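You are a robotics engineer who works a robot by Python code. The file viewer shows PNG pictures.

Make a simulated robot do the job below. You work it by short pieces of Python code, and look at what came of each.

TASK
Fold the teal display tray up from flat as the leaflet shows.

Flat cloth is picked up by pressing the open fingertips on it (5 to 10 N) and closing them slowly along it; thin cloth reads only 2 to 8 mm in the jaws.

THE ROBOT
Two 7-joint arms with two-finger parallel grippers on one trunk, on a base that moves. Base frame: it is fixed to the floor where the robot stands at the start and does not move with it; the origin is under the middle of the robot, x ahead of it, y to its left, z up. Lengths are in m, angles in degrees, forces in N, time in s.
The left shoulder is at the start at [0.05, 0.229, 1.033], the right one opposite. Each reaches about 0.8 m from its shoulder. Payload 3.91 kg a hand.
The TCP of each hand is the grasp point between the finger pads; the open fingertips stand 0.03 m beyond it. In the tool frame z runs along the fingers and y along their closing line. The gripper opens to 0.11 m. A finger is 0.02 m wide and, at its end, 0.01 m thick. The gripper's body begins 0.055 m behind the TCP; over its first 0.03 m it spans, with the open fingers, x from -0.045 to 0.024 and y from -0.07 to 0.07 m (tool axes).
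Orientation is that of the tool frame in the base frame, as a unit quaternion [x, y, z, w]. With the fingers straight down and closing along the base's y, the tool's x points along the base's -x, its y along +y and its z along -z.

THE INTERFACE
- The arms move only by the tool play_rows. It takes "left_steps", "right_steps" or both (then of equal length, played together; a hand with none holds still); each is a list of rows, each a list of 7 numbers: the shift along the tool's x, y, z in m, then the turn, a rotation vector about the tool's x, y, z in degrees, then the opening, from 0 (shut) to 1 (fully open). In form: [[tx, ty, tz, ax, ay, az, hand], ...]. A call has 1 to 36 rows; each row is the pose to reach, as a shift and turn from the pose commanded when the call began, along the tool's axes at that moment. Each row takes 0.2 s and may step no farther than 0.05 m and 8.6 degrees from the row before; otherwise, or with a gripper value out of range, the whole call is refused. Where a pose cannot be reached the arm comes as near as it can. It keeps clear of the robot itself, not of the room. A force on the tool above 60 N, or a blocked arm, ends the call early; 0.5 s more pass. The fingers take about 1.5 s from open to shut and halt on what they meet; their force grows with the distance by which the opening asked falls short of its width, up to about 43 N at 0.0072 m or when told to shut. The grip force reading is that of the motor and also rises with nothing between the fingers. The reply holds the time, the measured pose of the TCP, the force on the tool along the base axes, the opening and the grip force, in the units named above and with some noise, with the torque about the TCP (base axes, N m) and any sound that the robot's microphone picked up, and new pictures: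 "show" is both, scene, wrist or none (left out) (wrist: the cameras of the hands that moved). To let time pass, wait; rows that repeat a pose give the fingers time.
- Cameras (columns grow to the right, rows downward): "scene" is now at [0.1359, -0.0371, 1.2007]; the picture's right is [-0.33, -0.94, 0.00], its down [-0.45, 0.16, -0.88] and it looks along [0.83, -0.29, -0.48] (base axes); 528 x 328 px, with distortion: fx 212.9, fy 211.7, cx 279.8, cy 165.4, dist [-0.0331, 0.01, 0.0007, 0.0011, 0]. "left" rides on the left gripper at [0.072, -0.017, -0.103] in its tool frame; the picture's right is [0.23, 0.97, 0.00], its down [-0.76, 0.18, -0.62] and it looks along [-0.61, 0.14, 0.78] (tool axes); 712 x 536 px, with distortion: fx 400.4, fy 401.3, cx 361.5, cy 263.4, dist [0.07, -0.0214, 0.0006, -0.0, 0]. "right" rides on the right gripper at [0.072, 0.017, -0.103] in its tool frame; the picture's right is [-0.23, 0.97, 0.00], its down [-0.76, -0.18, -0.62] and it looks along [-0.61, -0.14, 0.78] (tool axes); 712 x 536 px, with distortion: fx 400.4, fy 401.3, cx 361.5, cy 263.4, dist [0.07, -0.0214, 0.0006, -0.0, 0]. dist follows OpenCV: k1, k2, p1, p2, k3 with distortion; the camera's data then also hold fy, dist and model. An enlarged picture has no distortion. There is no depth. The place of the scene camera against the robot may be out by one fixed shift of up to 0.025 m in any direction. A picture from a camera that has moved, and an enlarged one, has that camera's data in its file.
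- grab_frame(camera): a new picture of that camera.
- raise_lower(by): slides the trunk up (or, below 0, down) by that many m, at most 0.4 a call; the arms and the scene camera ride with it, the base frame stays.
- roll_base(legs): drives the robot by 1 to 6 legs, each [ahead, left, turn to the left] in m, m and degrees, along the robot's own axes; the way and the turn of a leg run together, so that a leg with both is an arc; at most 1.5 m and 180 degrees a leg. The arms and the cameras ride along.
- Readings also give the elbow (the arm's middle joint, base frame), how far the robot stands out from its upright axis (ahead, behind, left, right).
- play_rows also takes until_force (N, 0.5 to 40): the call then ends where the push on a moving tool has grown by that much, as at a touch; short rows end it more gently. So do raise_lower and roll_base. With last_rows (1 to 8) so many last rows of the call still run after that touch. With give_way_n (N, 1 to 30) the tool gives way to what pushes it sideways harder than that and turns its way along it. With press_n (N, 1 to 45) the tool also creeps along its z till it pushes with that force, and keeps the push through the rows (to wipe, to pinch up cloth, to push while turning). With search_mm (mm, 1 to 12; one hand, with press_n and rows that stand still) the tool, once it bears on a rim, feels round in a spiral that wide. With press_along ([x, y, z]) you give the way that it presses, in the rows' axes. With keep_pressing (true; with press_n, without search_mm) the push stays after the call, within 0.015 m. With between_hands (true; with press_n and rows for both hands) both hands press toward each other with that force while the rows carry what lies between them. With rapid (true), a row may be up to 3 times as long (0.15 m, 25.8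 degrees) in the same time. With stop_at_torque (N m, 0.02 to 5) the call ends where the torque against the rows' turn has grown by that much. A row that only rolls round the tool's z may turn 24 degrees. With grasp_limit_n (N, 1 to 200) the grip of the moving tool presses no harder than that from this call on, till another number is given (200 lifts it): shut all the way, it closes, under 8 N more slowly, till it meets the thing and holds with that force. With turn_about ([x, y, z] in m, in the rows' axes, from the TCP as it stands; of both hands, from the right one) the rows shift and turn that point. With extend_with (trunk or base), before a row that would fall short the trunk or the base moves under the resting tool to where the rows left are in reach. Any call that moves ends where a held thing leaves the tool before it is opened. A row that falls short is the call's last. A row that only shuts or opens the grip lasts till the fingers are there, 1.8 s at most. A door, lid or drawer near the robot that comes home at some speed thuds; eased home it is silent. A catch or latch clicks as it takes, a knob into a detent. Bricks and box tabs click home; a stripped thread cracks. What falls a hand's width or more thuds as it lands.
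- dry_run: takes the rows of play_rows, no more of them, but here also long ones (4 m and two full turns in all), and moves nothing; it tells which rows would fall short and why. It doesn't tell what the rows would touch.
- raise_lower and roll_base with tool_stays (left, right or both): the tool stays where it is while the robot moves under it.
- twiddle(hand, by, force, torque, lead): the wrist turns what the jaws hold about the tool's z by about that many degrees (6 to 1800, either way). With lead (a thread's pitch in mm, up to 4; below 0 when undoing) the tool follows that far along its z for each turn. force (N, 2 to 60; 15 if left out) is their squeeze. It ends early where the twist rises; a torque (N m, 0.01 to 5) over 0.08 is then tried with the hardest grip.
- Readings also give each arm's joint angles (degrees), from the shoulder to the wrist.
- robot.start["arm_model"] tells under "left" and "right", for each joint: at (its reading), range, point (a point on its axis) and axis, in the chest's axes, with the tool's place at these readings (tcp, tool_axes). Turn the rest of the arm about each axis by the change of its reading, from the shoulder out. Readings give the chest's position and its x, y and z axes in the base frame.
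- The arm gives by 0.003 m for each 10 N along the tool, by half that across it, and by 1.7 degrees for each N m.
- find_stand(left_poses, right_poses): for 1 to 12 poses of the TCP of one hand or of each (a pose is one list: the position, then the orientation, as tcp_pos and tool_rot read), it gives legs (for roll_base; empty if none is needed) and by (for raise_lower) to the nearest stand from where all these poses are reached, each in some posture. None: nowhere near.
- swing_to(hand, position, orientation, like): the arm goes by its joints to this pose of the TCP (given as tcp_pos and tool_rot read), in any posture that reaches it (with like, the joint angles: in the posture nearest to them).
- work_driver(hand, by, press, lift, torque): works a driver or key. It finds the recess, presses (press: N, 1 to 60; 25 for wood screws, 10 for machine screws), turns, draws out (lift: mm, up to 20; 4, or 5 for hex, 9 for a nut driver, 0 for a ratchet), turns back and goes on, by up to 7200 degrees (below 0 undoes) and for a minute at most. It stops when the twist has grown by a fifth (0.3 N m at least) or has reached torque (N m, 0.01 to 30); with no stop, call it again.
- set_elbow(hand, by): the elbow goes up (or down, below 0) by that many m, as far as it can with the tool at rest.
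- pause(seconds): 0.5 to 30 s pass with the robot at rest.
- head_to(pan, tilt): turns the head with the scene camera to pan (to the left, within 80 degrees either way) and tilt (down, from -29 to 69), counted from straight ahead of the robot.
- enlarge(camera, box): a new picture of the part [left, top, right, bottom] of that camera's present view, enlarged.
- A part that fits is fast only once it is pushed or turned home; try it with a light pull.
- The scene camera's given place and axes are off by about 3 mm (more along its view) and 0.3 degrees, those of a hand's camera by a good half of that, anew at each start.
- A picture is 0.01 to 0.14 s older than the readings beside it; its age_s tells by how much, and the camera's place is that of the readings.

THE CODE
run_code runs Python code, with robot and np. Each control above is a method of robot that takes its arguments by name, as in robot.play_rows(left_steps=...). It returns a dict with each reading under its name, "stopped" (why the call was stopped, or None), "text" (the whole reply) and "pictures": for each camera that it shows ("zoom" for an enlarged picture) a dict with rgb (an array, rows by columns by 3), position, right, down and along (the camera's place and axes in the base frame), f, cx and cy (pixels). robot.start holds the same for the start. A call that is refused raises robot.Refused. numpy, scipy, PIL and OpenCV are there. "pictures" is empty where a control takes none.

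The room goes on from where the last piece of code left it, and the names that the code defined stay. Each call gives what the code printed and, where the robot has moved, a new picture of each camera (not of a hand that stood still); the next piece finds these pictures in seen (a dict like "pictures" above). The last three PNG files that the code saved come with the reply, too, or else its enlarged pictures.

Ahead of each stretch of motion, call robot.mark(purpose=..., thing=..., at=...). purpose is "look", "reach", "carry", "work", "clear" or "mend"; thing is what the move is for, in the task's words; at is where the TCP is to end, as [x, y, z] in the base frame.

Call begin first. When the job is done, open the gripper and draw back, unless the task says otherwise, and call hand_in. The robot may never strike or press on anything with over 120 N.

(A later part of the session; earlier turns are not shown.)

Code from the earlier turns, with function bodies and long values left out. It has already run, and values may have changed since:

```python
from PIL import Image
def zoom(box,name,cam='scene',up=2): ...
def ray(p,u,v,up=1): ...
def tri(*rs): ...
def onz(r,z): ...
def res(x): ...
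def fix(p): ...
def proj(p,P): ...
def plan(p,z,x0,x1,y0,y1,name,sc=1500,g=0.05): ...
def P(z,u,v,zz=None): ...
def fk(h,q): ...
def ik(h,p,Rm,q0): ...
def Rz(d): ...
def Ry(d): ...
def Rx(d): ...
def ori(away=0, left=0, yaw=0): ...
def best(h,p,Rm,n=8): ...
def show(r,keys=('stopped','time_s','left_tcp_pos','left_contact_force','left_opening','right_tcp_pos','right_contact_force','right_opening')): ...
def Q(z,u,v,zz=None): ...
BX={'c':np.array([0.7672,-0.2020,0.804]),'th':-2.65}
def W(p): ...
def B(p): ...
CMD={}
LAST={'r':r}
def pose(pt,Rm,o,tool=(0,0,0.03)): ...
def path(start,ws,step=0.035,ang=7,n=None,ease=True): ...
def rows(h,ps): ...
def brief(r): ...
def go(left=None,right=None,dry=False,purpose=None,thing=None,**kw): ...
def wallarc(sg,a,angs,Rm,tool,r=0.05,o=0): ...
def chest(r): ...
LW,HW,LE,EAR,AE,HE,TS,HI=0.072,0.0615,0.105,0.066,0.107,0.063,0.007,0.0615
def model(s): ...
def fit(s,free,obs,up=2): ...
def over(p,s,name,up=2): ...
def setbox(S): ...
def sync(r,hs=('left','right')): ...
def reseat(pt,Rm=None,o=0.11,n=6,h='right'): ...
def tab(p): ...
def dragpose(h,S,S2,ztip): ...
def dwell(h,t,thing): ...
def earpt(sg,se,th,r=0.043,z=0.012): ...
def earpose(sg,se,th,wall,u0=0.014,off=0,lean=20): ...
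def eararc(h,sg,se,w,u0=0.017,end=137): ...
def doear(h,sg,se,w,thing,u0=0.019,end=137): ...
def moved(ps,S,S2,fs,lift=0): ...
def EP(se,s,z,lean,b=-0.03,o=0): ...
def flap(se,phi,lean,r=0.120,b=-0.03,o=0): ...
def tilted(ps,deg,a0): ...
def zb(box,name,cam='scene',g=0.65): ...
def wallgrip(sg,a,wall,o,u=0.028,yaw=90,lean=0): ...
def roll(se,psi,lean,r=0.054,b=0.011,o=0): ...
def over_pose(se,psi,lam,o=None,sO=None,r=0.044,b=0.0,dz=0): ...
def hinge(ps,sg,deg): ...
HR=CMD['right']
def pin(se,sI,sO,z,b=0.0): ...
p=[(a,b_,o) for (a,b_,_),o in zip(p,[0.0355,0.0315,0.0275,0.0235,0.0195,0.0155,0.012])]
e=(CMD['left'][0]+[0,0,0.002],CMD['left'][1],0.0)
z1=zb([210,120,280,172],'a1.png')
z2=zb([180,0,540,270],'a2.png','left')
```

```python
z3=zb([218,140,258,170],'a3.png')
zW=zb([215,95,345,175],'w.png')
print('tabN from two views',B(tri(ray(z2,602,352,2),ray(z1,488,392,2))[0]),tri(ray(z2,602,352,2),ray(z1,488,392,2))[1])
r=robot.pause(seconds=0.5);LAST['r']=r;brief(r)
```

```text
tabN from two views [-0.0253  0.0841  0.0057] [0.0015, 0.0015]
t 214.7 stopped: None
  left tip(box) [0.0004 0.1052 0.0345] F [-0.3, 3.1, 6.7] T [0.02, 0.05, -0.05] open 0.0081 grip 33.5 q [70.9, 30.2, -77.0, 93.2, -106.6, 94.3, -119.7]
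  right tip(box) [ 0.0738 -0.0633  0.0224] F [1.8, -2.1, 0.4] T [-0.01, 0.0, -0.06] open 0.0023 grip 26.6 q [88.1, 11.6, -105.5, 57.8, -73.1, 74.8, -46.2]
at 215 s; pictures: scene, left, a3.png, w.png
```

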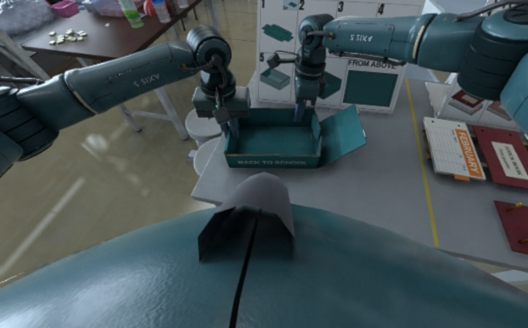

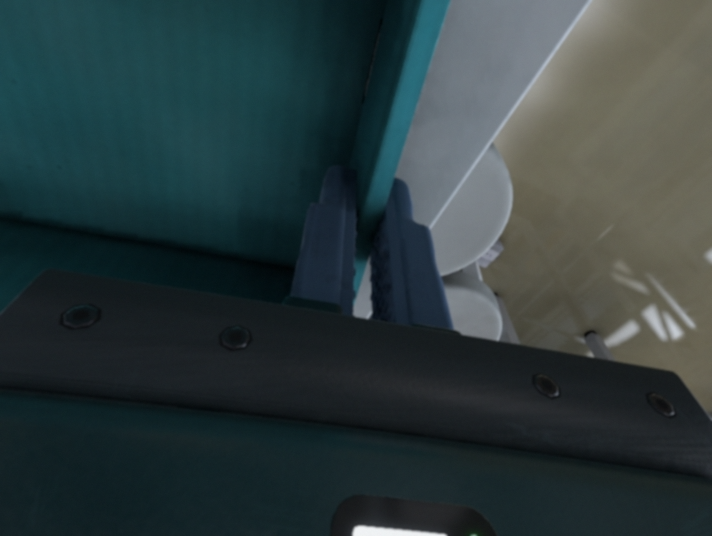

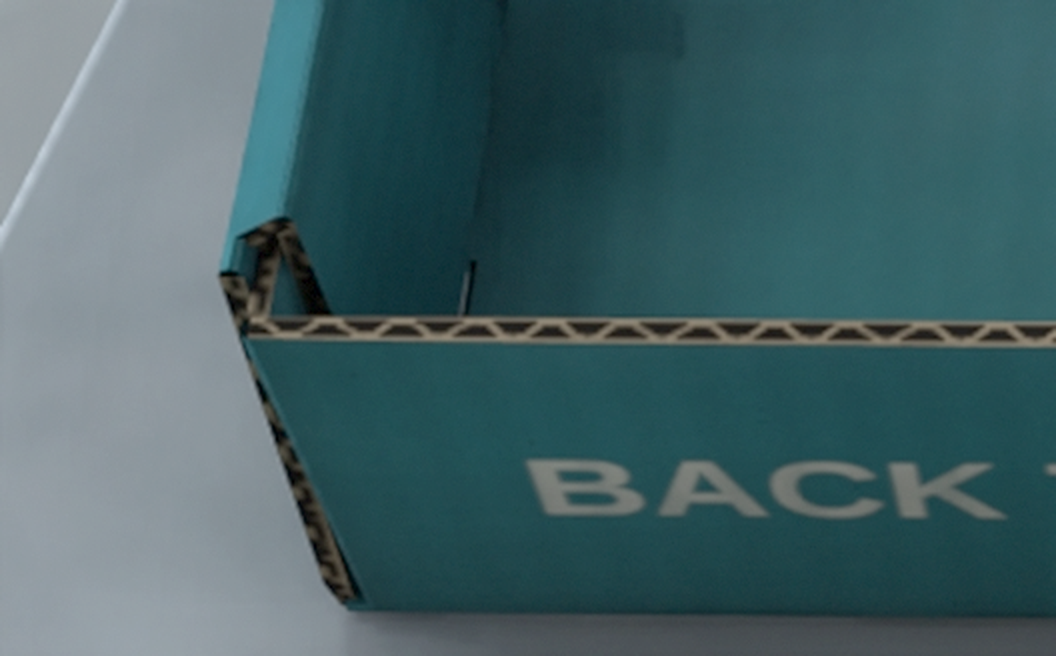

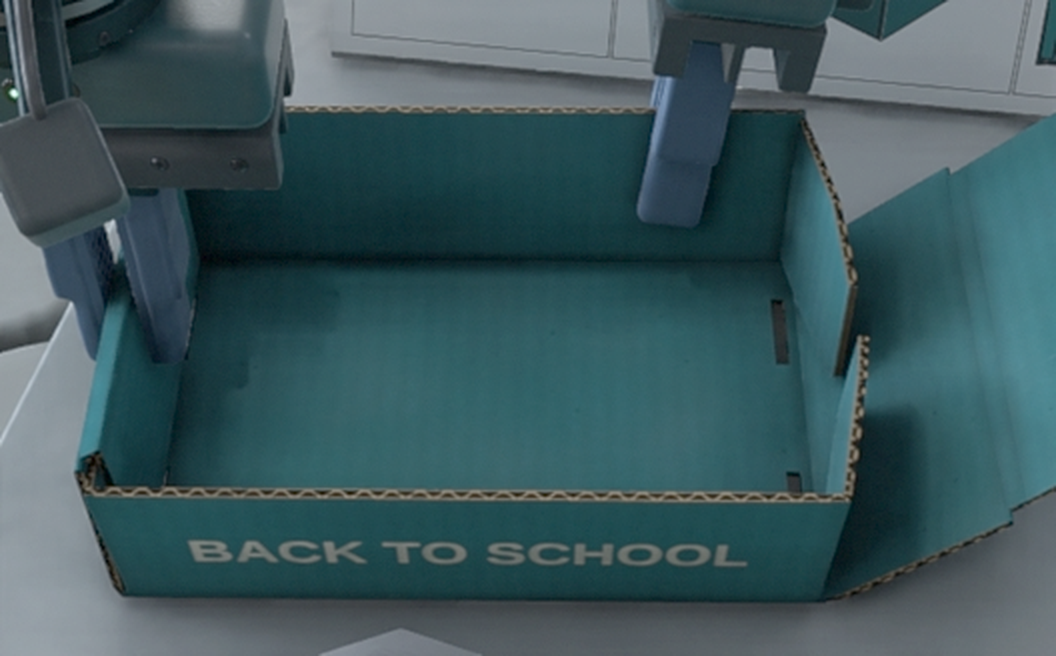

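```python
print(r['text'])
def zb(box,name,cam='scene',g=0.65):
    a=robot.enlarge(camera=cam,box=box);p=a['pictures']['zoom']
    if a['text'].count('\n') or 'click' in a['text']: print(a['text'])
    im=Image.fromarray(np.clip(255*(p['rgb']/255.)**g,0,255).astype(np.uint8));im.resize((im.width*2,im.height*2),Image.LANCZOS).save(name)
    return fix(p) if cam=='scene' else p
z2=zb([310,0,470,120],'a2.png','left',0.45)
z3=zb([222,120,262,160],'a3.png',g=0.5)
```

```text
time_s: 214.7
left_tcp_pos: [0.8369, -0.0962, 0.8685]
left_tool_rot: [0.088, 0.996, 0.003, 0.001]
left_contact_force: [-0.3, 3.1, 6.7]
left_mean force: [-0.56, 3.09, 7.08]
left_wrist_torque: [0.02, 0.05, -0.05]
left_opening: 0.0081
left_grasp_force: 33.5
left_joint angles: [70.9, 30.2, -77.0, 93.2, -106.6, 94.3, -119.7]
left_elbow: [0.7182, 0.1786, 1.0436]
right_tcp_pos: [0.8825, -0.2791, 0.856]
right_tool_rot: [0.768, 0.635, 0.015, -0.082]
right_contact_force: [1.8, -2.1, 0.4]
right_mean force: [1.7, -1.87, -0.46]
right_wrist_torque: [-0.01, 0.0, -0.06]
right_opening: 0.0023
right_grasp_force: 26.6
right_joint angles: [88.1, 11.6, -105.5, 57.8, -73.1, 74.8, -46.2]
right_elbow: [0.6512, -0.4618, 1.1141]
trunk travel left (down, up): [-0.351, 0.152]
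robot x, y, heading: [0.3467, -0.1298, -10.0]
stands out: [0.626, 0.295, 0.434, 0.344]
chest position: [0.3452, -0.1296, 1.1316]
chest axes: [[0.9852, -0.1717, 0.0004], [0.1717, 0.9852, 0.0001], [-0.0004, 0.0, 1.0]]
head pan, tilt: [0.1, 56.0]
at 215 s; pictures: a2.png, a3.png
```

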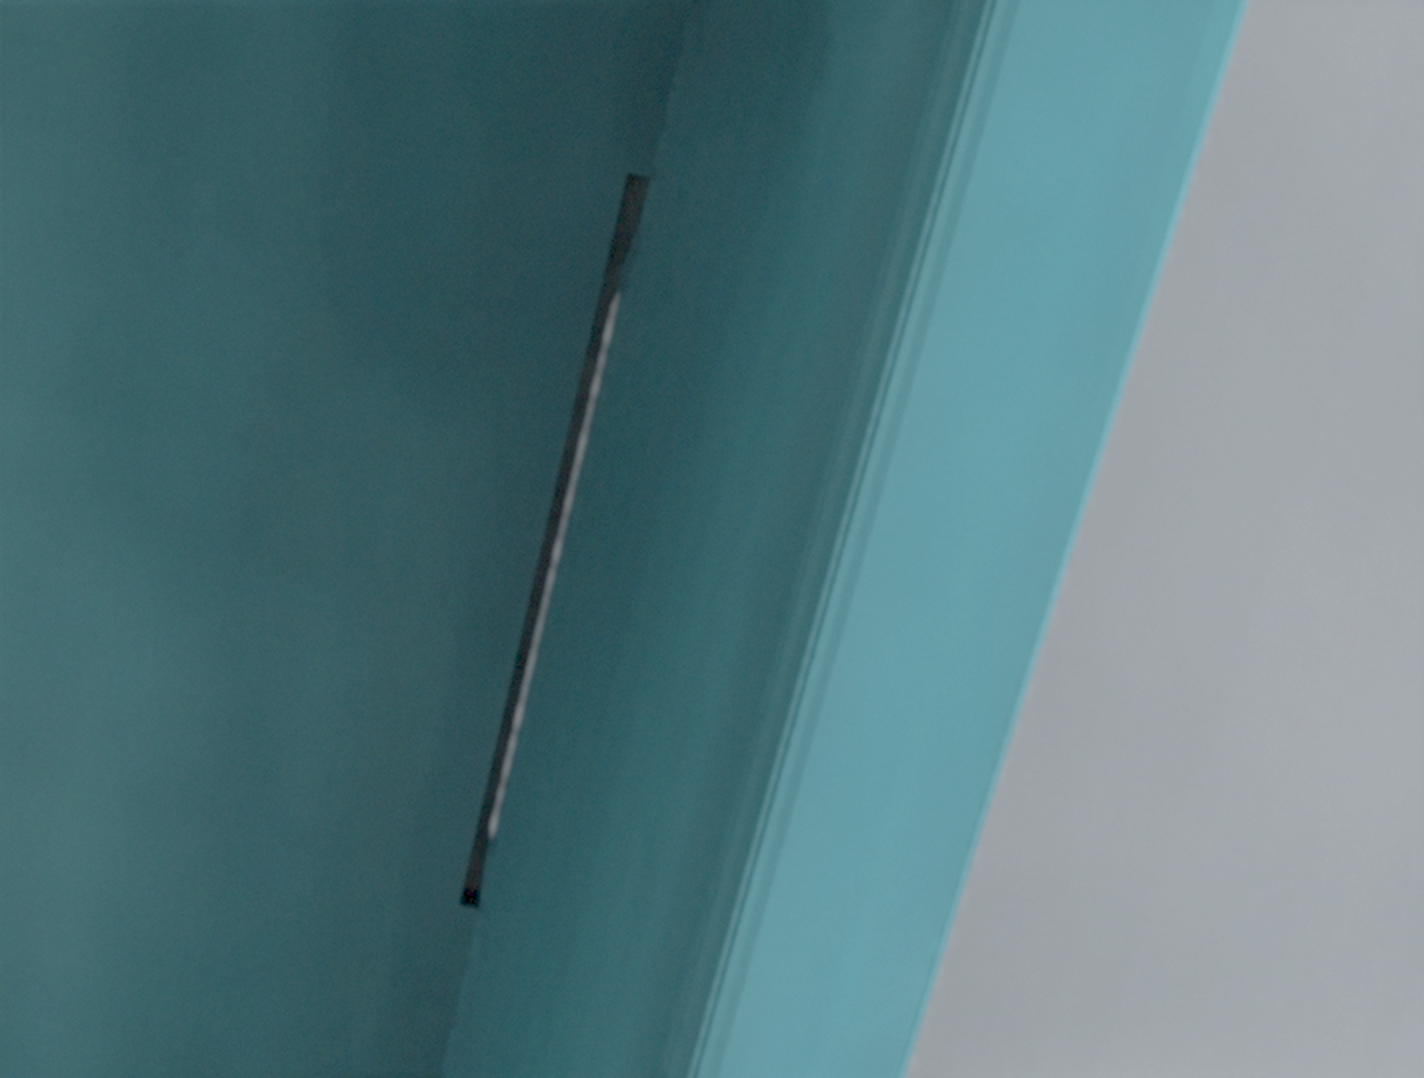

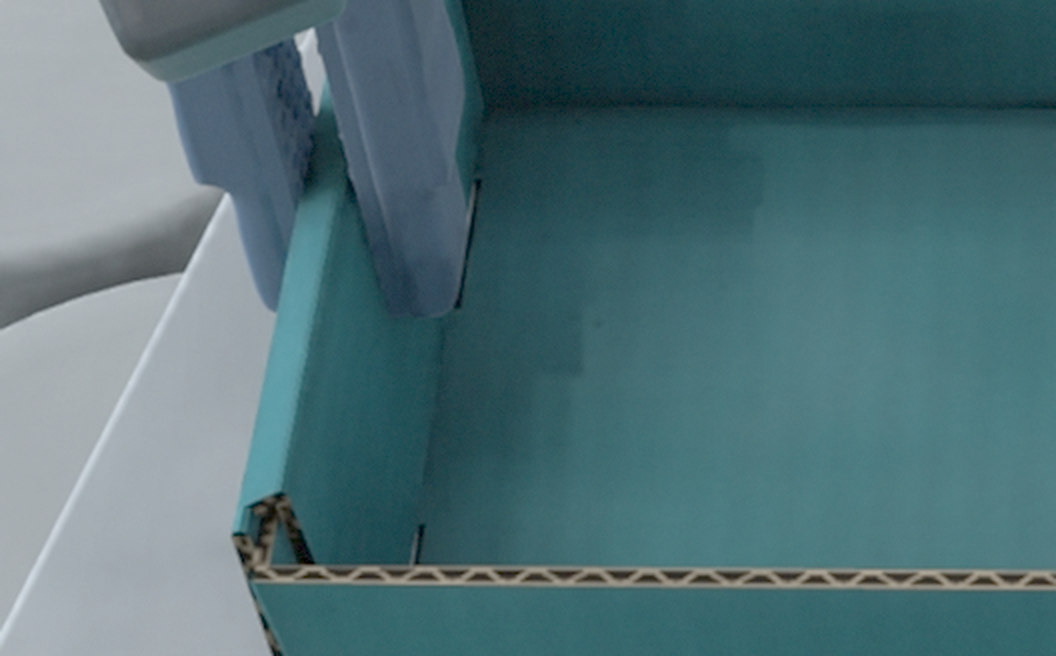

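```python
r=go(right=[hinge(HR,1,5+5*f) for f in(0.25,0.6,0.9,1)],purpose='work',thing='far long wall, stand it upright')
sync(r,['left'])
r=go(left=[CMD['left']]*10,grasp_limit_n=15,press_n=28,purpose='work',thing='left inner wall, press its top down')
z2=zb([310,0,470,120],'a2.png','left',0.45)
z3=zb([222,120,262,160],'a3.png',g=0.5)
```

```text
t 215.9 stopped: None
  left tip(box) [-0.0003  0.1044  0.0353] F [-3.1, 3.9, 7.9] T [0.05, -0.26, -0.25] open 0.008 grip 33.2 q [70.9, 30.3, -77.1, 93.9, -107.0, 94.2, -119.7]
  right tip(box) [ 0.0735 -0.0647  0.024 ] F [5.0, -7.4, 1.1] T [0.22, 0.98, -0.14] open 0.0038 grip 27.7 q [89.3, 14.2, -106.4, 64.0, -75.9, 71.2, -42.2]
  | right joints allow a turn about the tool's z of: [230.0, -130.0]
t 218.1 stopped: None
  left tip(box) [0.     0.1039 0.0346] F [-3.1, 8.0, 28.4] T [0.15, 0.34, -0.36] open 0.0081 grip 33.3 q [70.8, 30.0, -77.0, 92.9, -106.5, 94.2, -120.5]
  right tip(box) [ 0.0721 -0.0663  0.0233] F [3.8, -7.5, -0.8] T [0.1, 0.96, -0.22] open 0.0038 grip 28.5 q [89.2, 14.1, -106.5, 63.8, -76.0, 71.2, -42.2]
  | left joints allow a turn about the tool's z of: [50.0, -300.0]
at 218 s; pictures: scene, right, a2.png, a3.png
```

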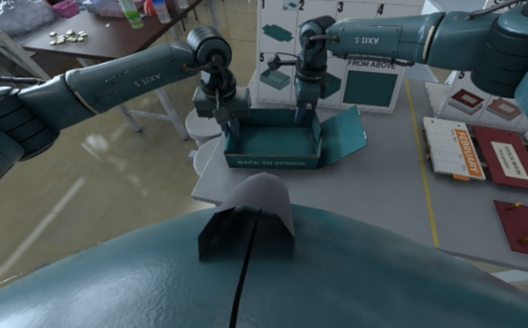

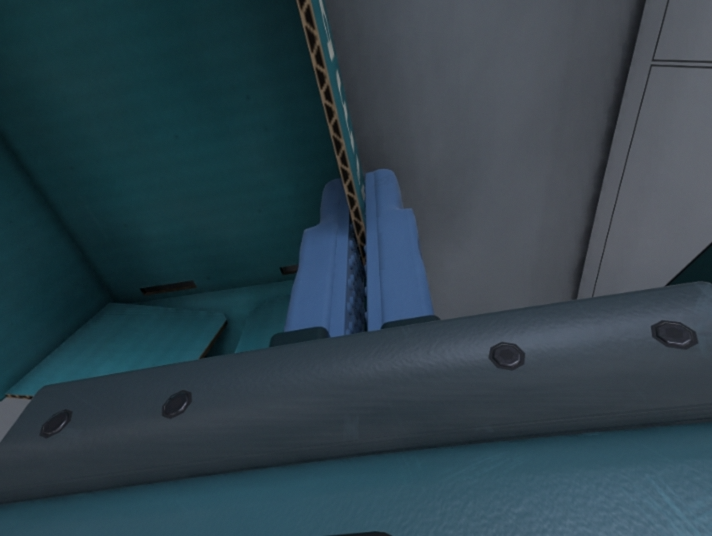

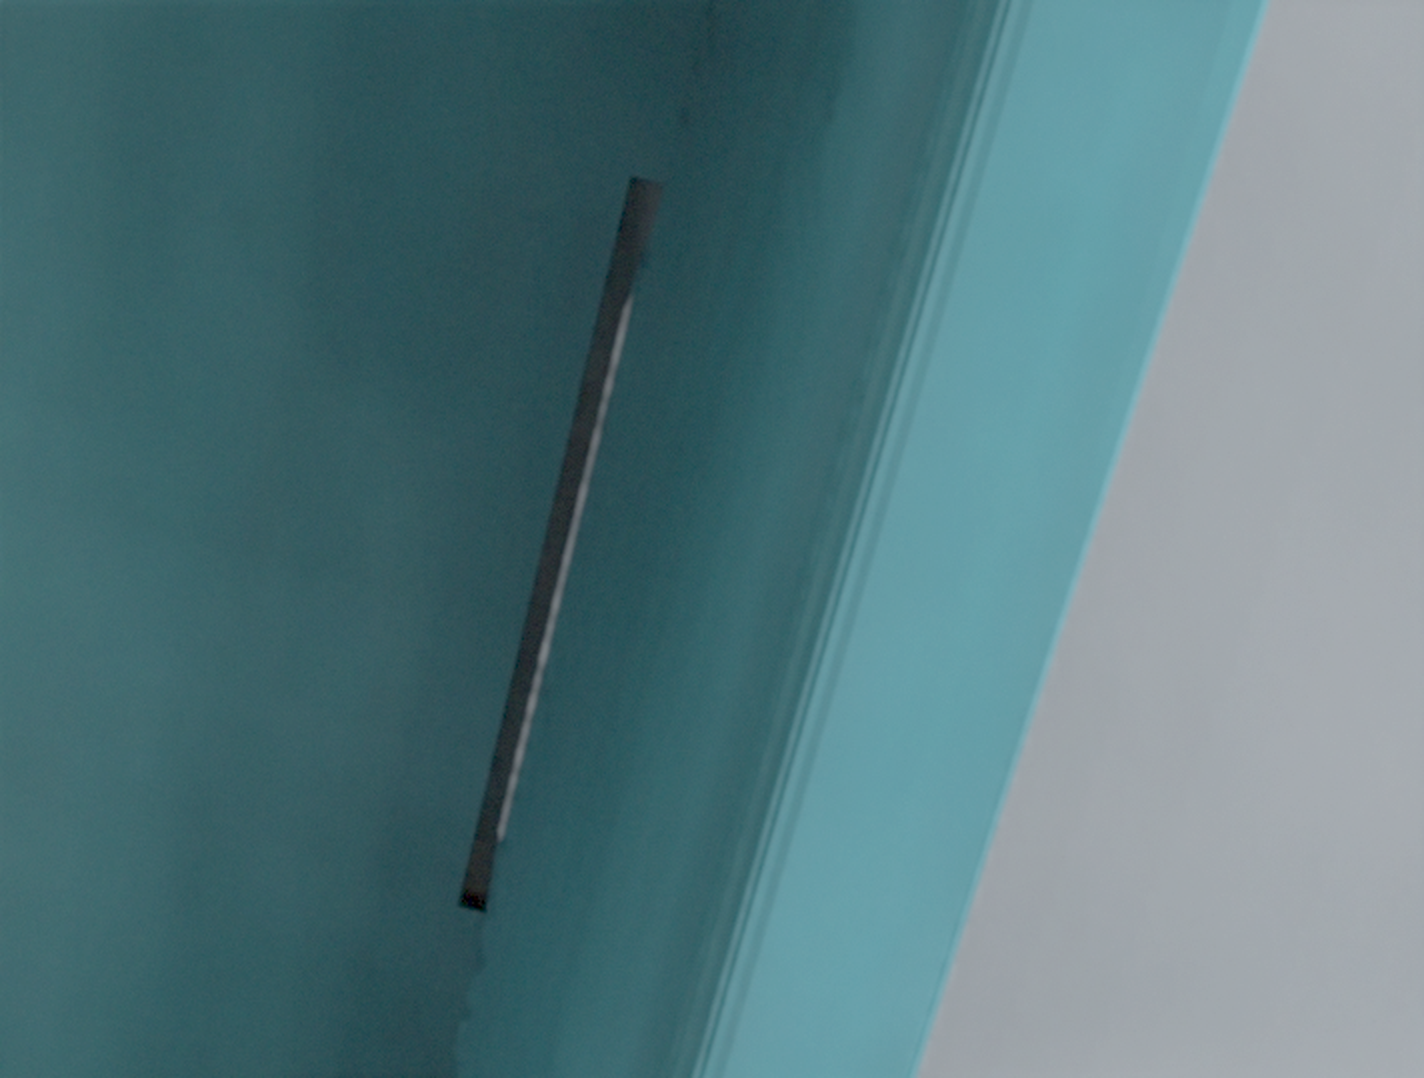

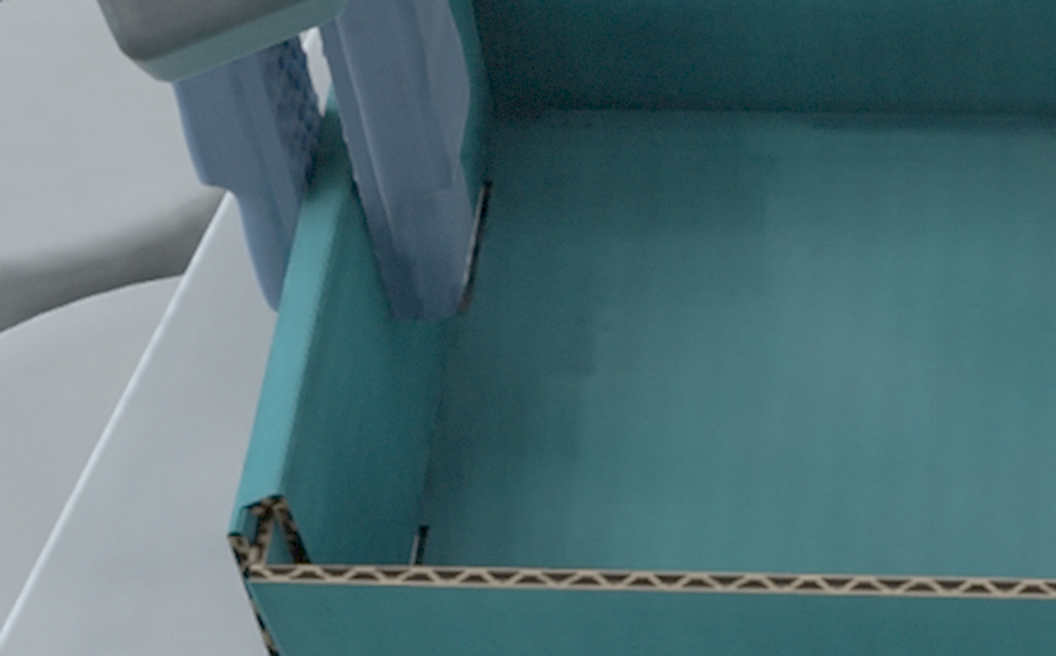

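```python
r=go(left=[CMD['left'][:2]+(0.0073,)]*4,purpose='work',thing='left inner wall, press its top down')
z2=zb([310,0,470,120],'a2.png','left',0.45)
z3=zb([222,120,262,160],'a3.png',g=0.5)
```

```text
t 219.1 stopped: None
  left tip(box) [0.     0.1039 0.0346] F [-2.4, 7.8, 28.9] T [0.15, 0.38, -0.35] open 0.0081 grip 33.3 q [70.8, 30.0, -77.0, 92.9, -106.5, 94.2, -120.5]
  right tip(box) [ 0.072  -0.0663  0.0234] F [4.6, -7.1, -0.8] T [0.06, 0.98, -0.23] open 0.0034 grip 28.6 q [89.2, 14.1, -106.6, 63.9, -76.0, 71.1, -42.1]
  | left joints allow a turn about the tool's z of: [50.0, -300.0]
at 219 s; pictures: scene, a2.png, a3.png
```

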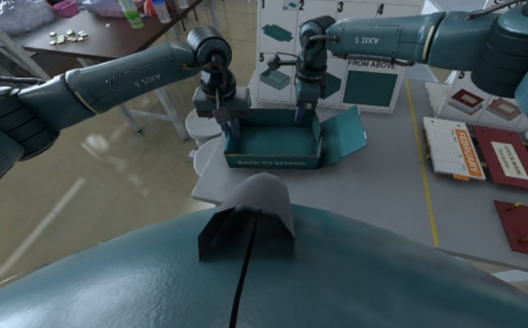

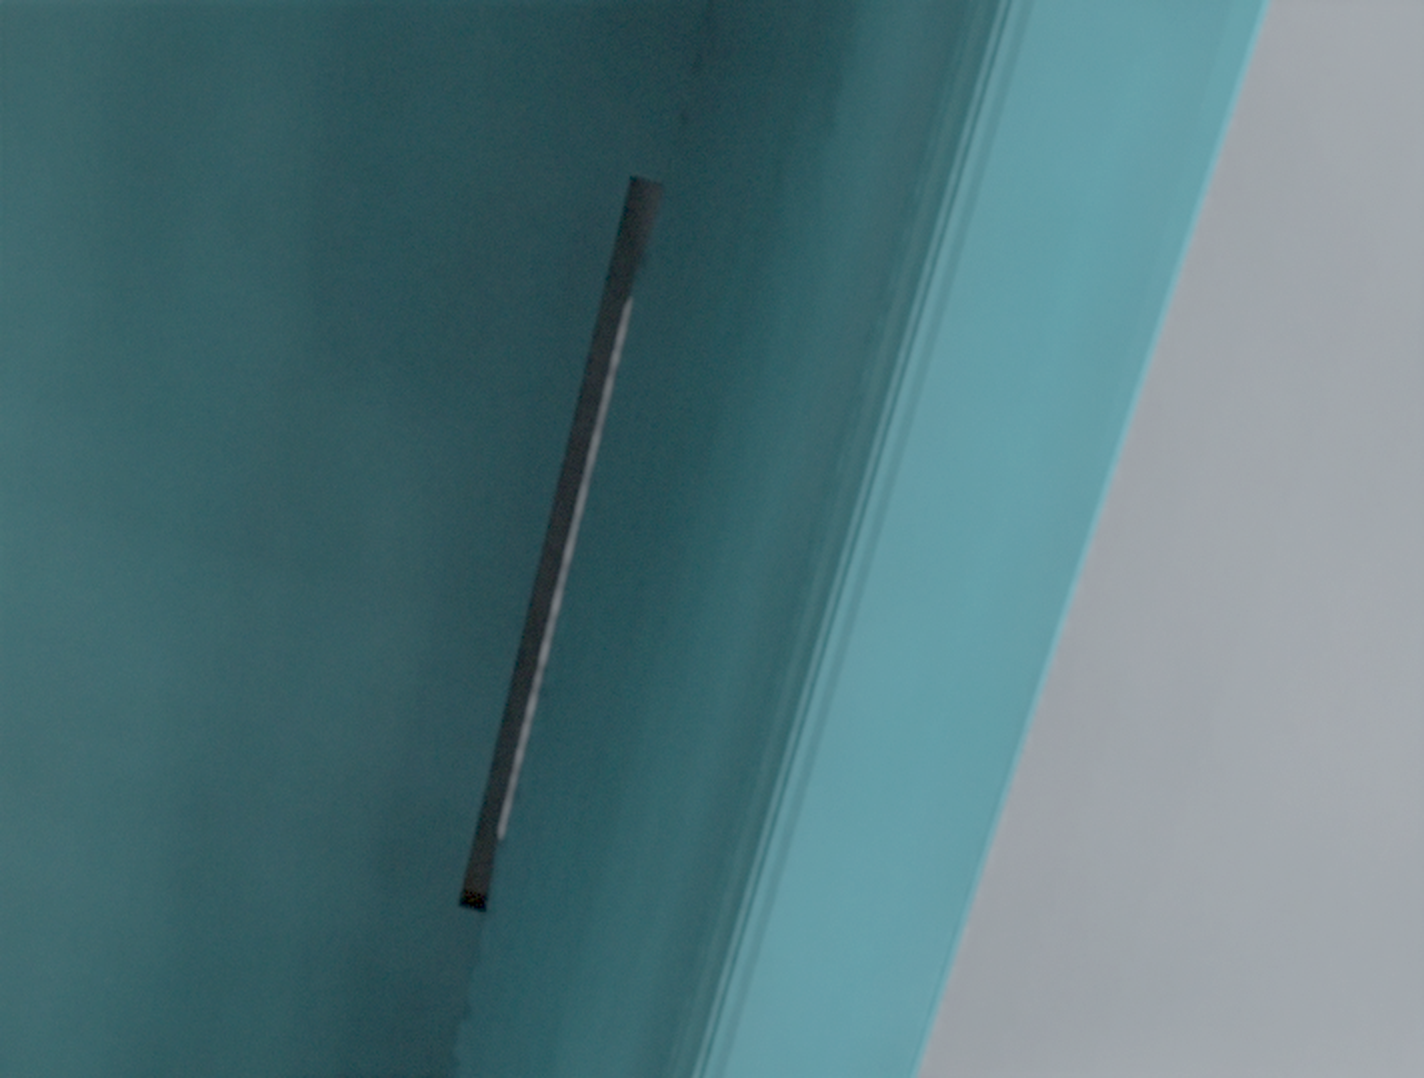

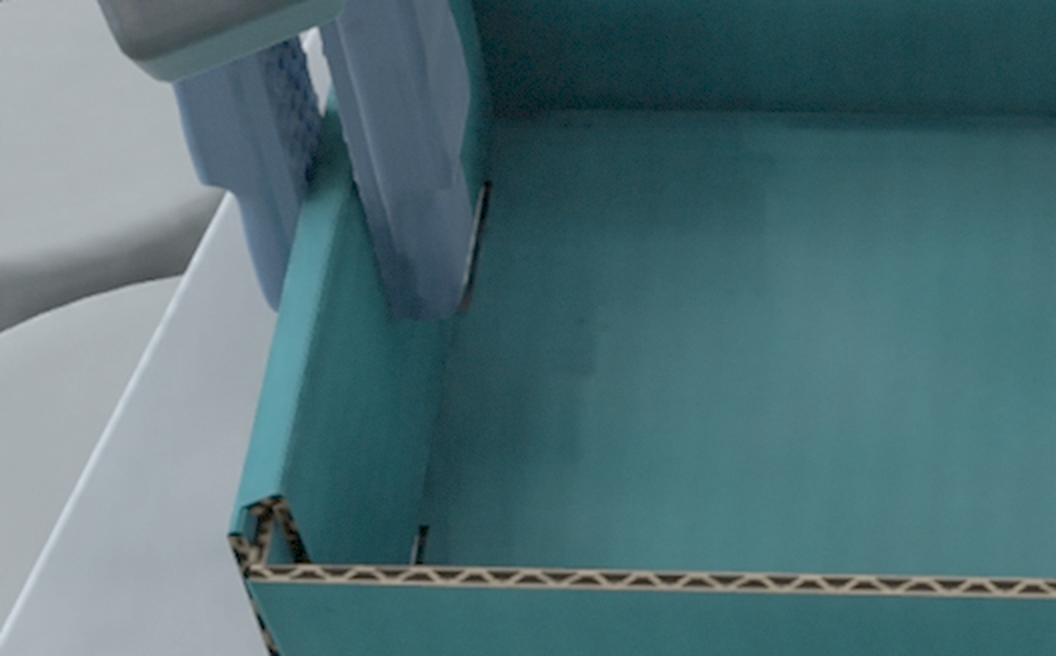

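```python
r=go(left=[CMD['left'][:2]+(0.0113,)]*3,purpose='work',thing='left inner wall, wipe it down')
z2=zb([310,0,470,120],'a2.png','left',0.45)
z3=zb([222,120,262,160],'a3.png',g=0.5)
```

```text
t 219.9 stopped: None
  left tip(box) [0.0002 0.1033 0.0347] F [-2.4, 2.9, 24.4] T [0.26, 0.18, -0.08] open 0.0119 grip 3.9 q [70.9, 29.7, -77.1, 92.8, -106.8, 94.3, -119.5]
  right tip(box) [ 0.0717 -0.0635  0.0226] F [-1.2, -3.3, -1.0] T [-0.12, 0.13, -0.07] open 0.0023 grip 23.1 q [89.6, 14.5, -106.9, 65.7, -77.2, 69.8, -41.0]
  | left joints allow a turn about the tool's z of: [50.0, -300.0]
at 220 s; pictures: scene, left, a2.png, a3.png
```

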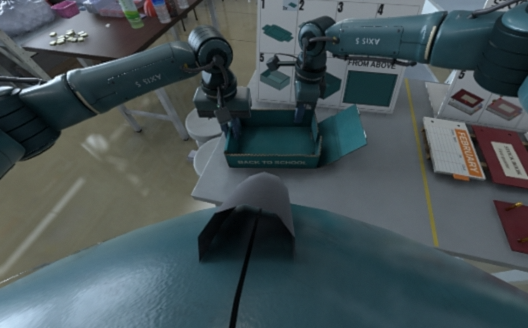

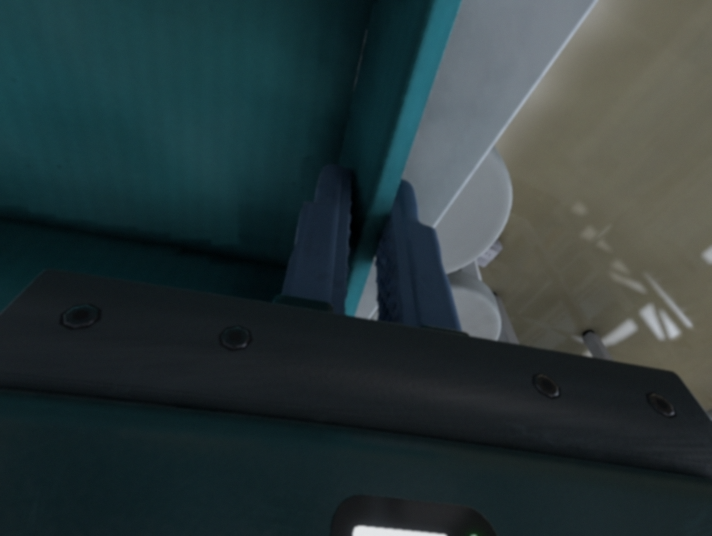

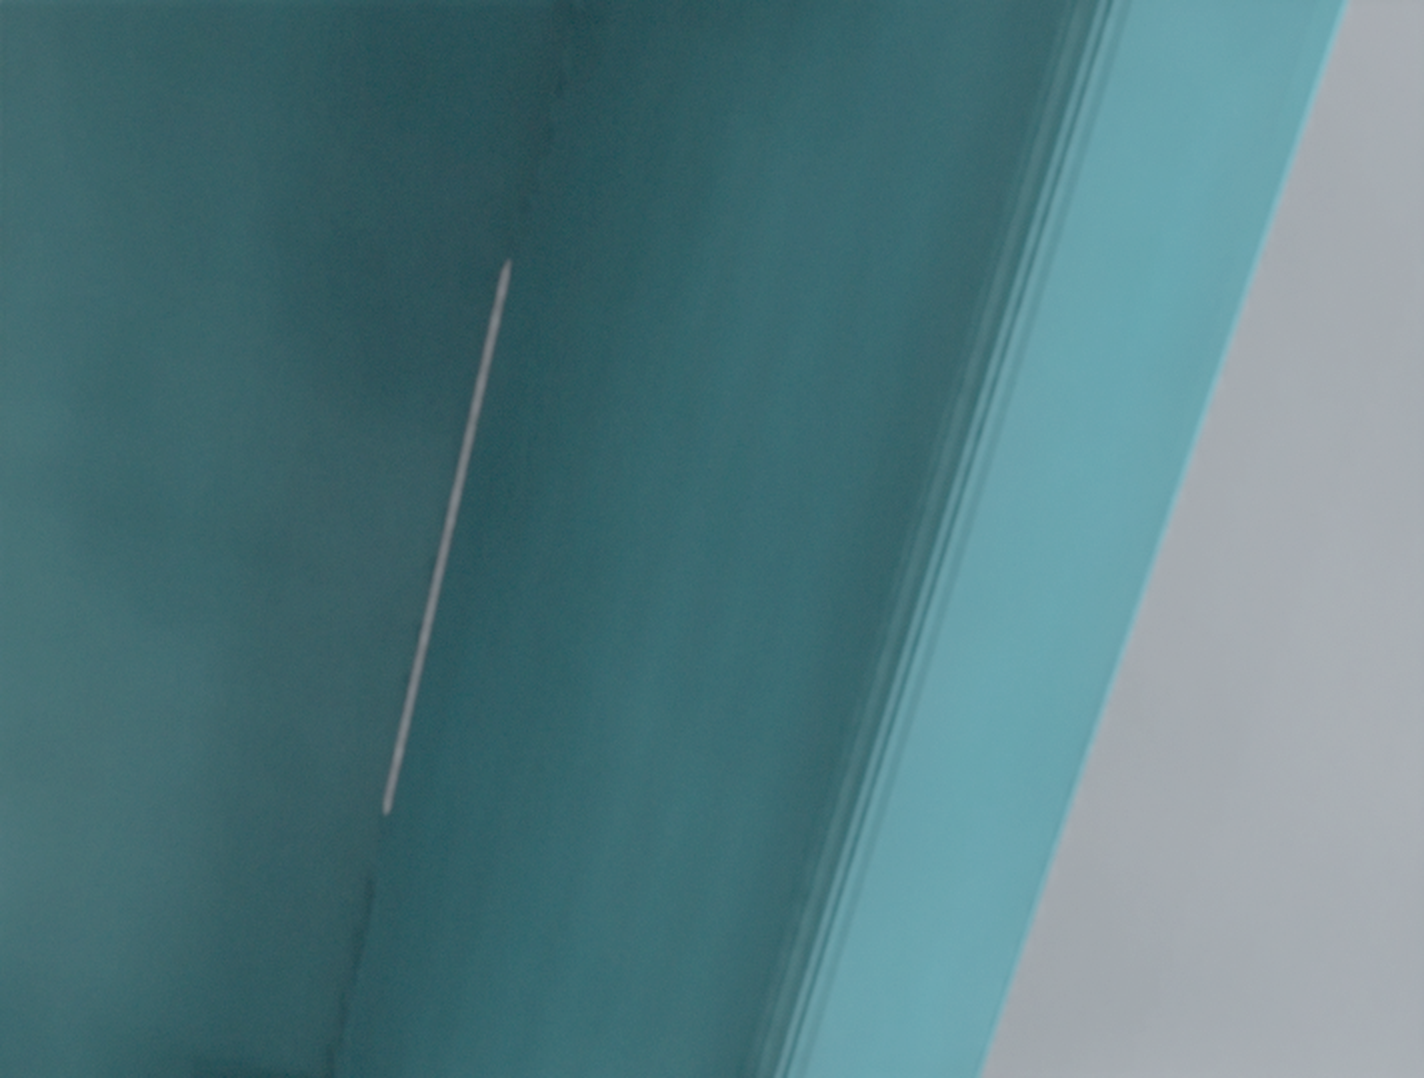

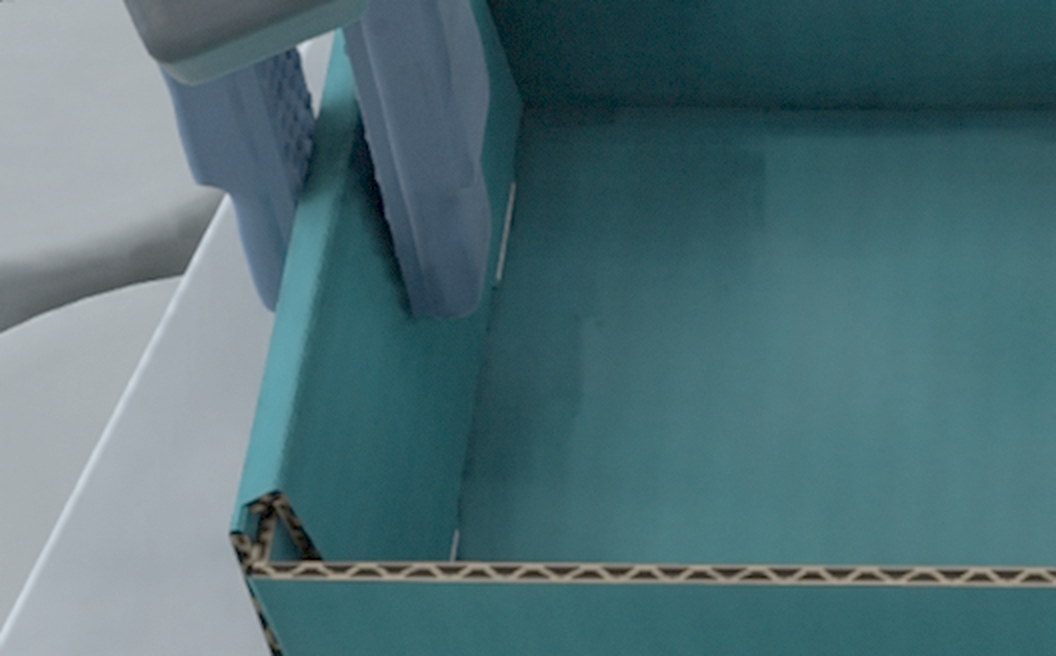

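```python
sync(LAST['r'],['left'])
e=(CMD['left'][0]+[0,0,0.006],CMD['left'][1],0.0113)
r=go(left=[(CMD['left'][0]+[0,0,0.003],CMD['left'][1],0.0113),e,e[:2]+(0,)]+[e[:2]+(0,)]*5,grasp_limit_n=13,purpose='work',thing='left inner wall, press it out against the ears')
z2=zb([310,0,470,120],'a2.png','left',0.45)
z3=zb([222,120,262,160],'a3.png',g=0.5)
```

```text
t 221.8 stopped: None
  left tip(box) [-0.0004  0.1041  0.0335] F [-2.5, 5.9, 14.4] T [0.02, -0.07, -0.03] open 0.0084 grip 21.0 q [70.9, 30.0, -77.1, 93.0, -106.6, 94.3, -119.5]
  right tip(box) [ 0.0718 -0.0632  0.0221] F [0.9, -3.3, -1.3] T [0.04, 0.07, -0.01] open 0.0023 grip 23.0 q [89.5, 14.6, -106.8, 65.7, -77.2, 69.6, -41.3]
  | left joints allow a turn about the tool's z of: [50.0, -300.0]
at 222 s; pictures: scene, left, a2.png, a3.png
```

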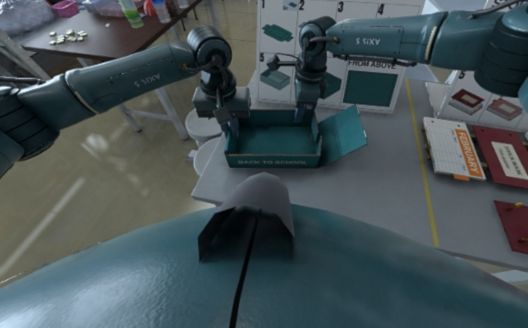

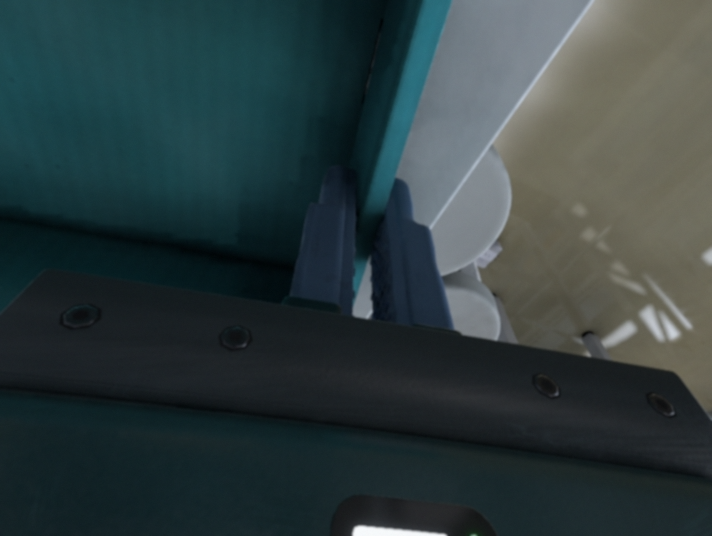

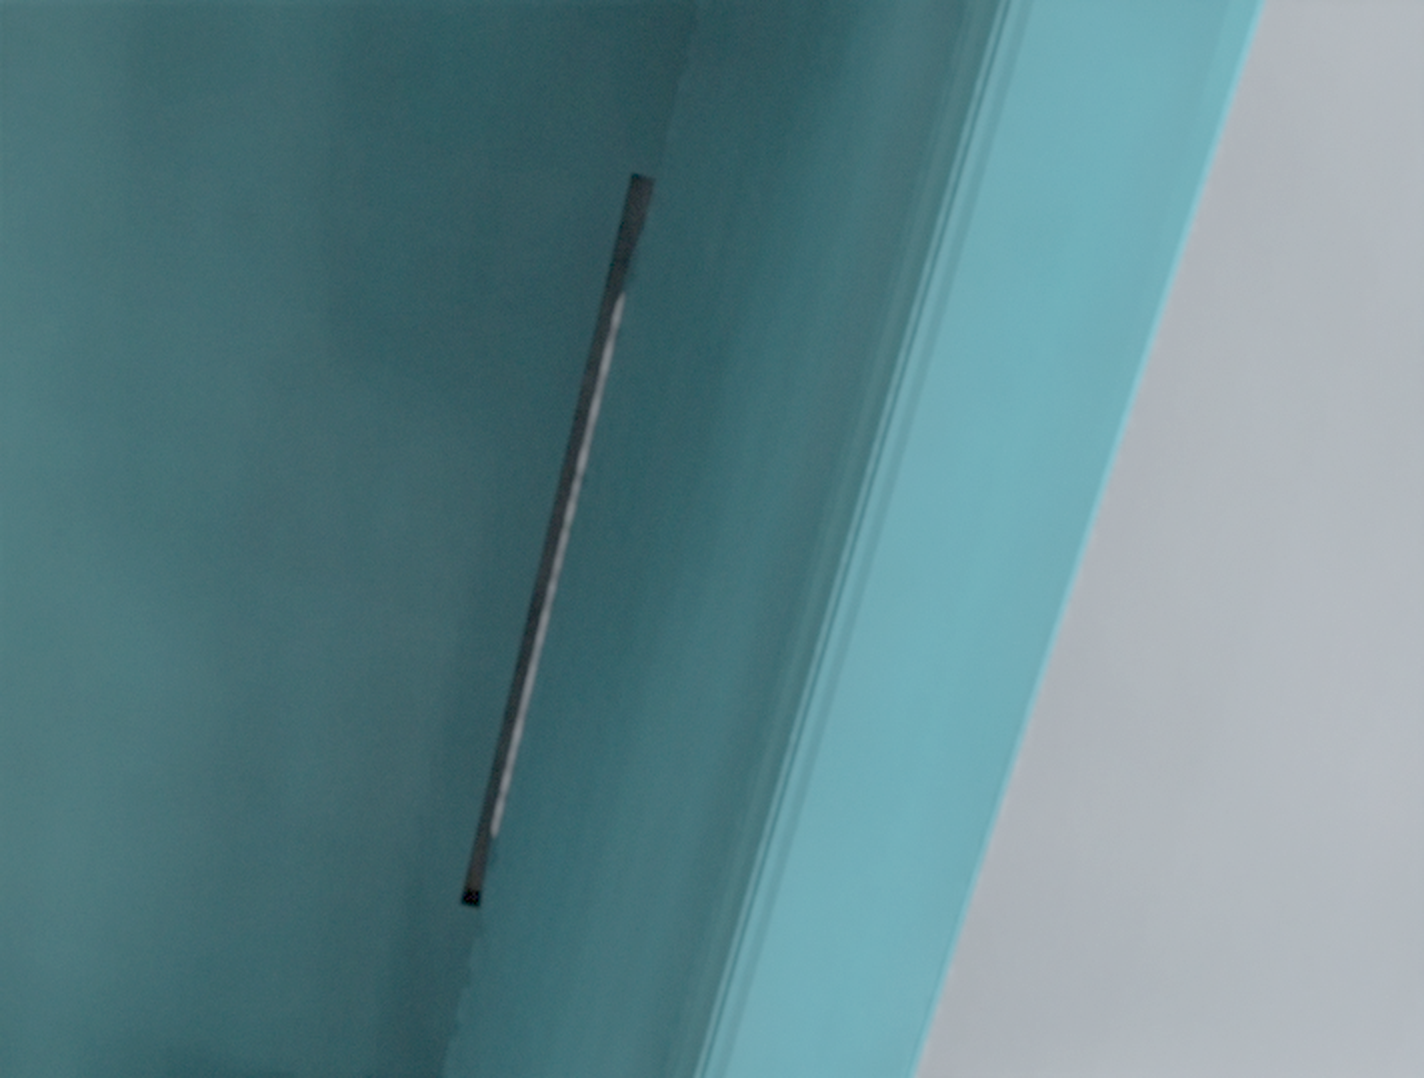

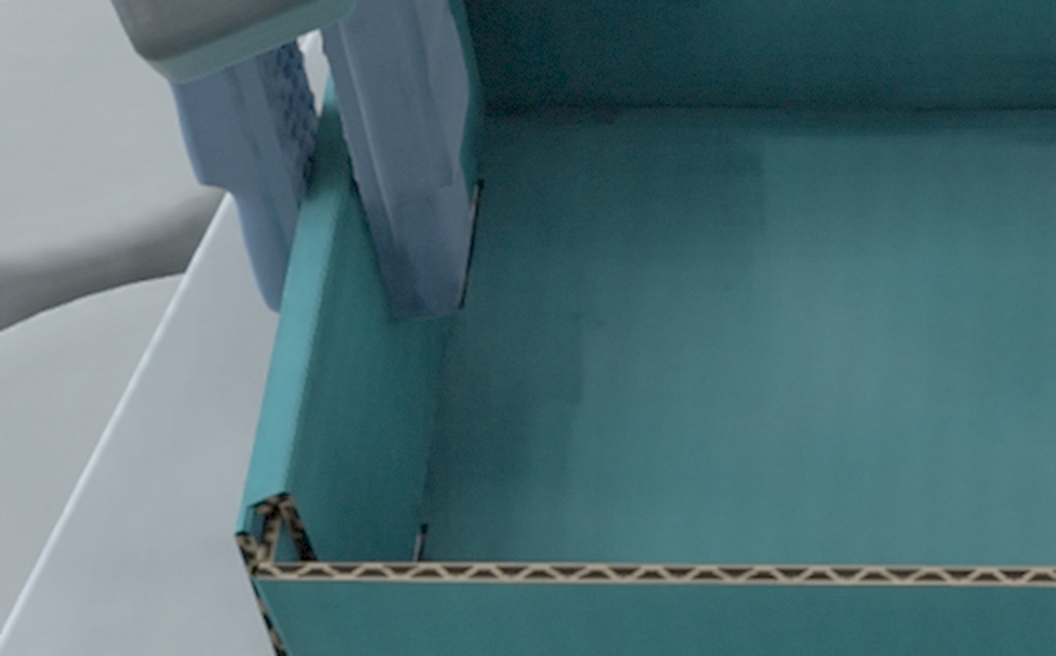

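```python
def shear(base,se,deg,w=0.0085,h=0.028,up=0.0):
    a=np.radians(deg);p,Rm,o=base
    o2=(w+0.001*min(1,deg/12))*np.cos(a)+(h+0.0105*a)*np.sin(a)
    c=p+Rm@np.array([0,se*w/2,0.03-h])+[0,0,up]
    R2=Rm@Rx(-se*deg)
    return (c-R2@np.array([0,se*o2/2,0.03-h]),R2,o)
base=CMD['left']
t=shear(base,1,8);print(Rz(-BX['th'])@t[1][:,2],B(t[0])-B(base[0]))
assert (Rz(-BX['th'])@t[1][:,2])[1]>0.1
r=go(left=[shear(base,1,d,up=0.0015*d/8) for d in np.linspace(1,8,8)],until_force=18,purpose='work',thing='left inner wall, press it down into the slots')
z2=zb([300,0,500,150],'a2.png','left',0.45)
z3=zb([222,120,262,160],'a3.png',g=0.5)
```

```text
[ 0.0032  0.1474 -0.9891] [ 0.     -0.0025 -0.001 ]
t 223.7 stopped: None
  left tip(box) [0.0005 0.1061 0.0336] F [-1.0, 6.3, 14.5] T [-0.26, 0.15, -0.05] open 0.0111 grip 14.8 q [72.9, 26.3, -80.3, 91.1, -108.9, 98.9, -117.4]
  right tip(box) [ 0.0719 -0.0632  0.0218] F [0.1, -3.7, -1.4] T [0.11, 0.07, -0.03] open 0.0023 grip 22.8 q [89.5, 14.7, -106.8, 65.8, -77.2, 69.5, -41.3]
  | left joints allow a turn about the tool's z of: [50.0, -300.0]
at 224 s; pictures: scene, left, a2.png, a3.png
```

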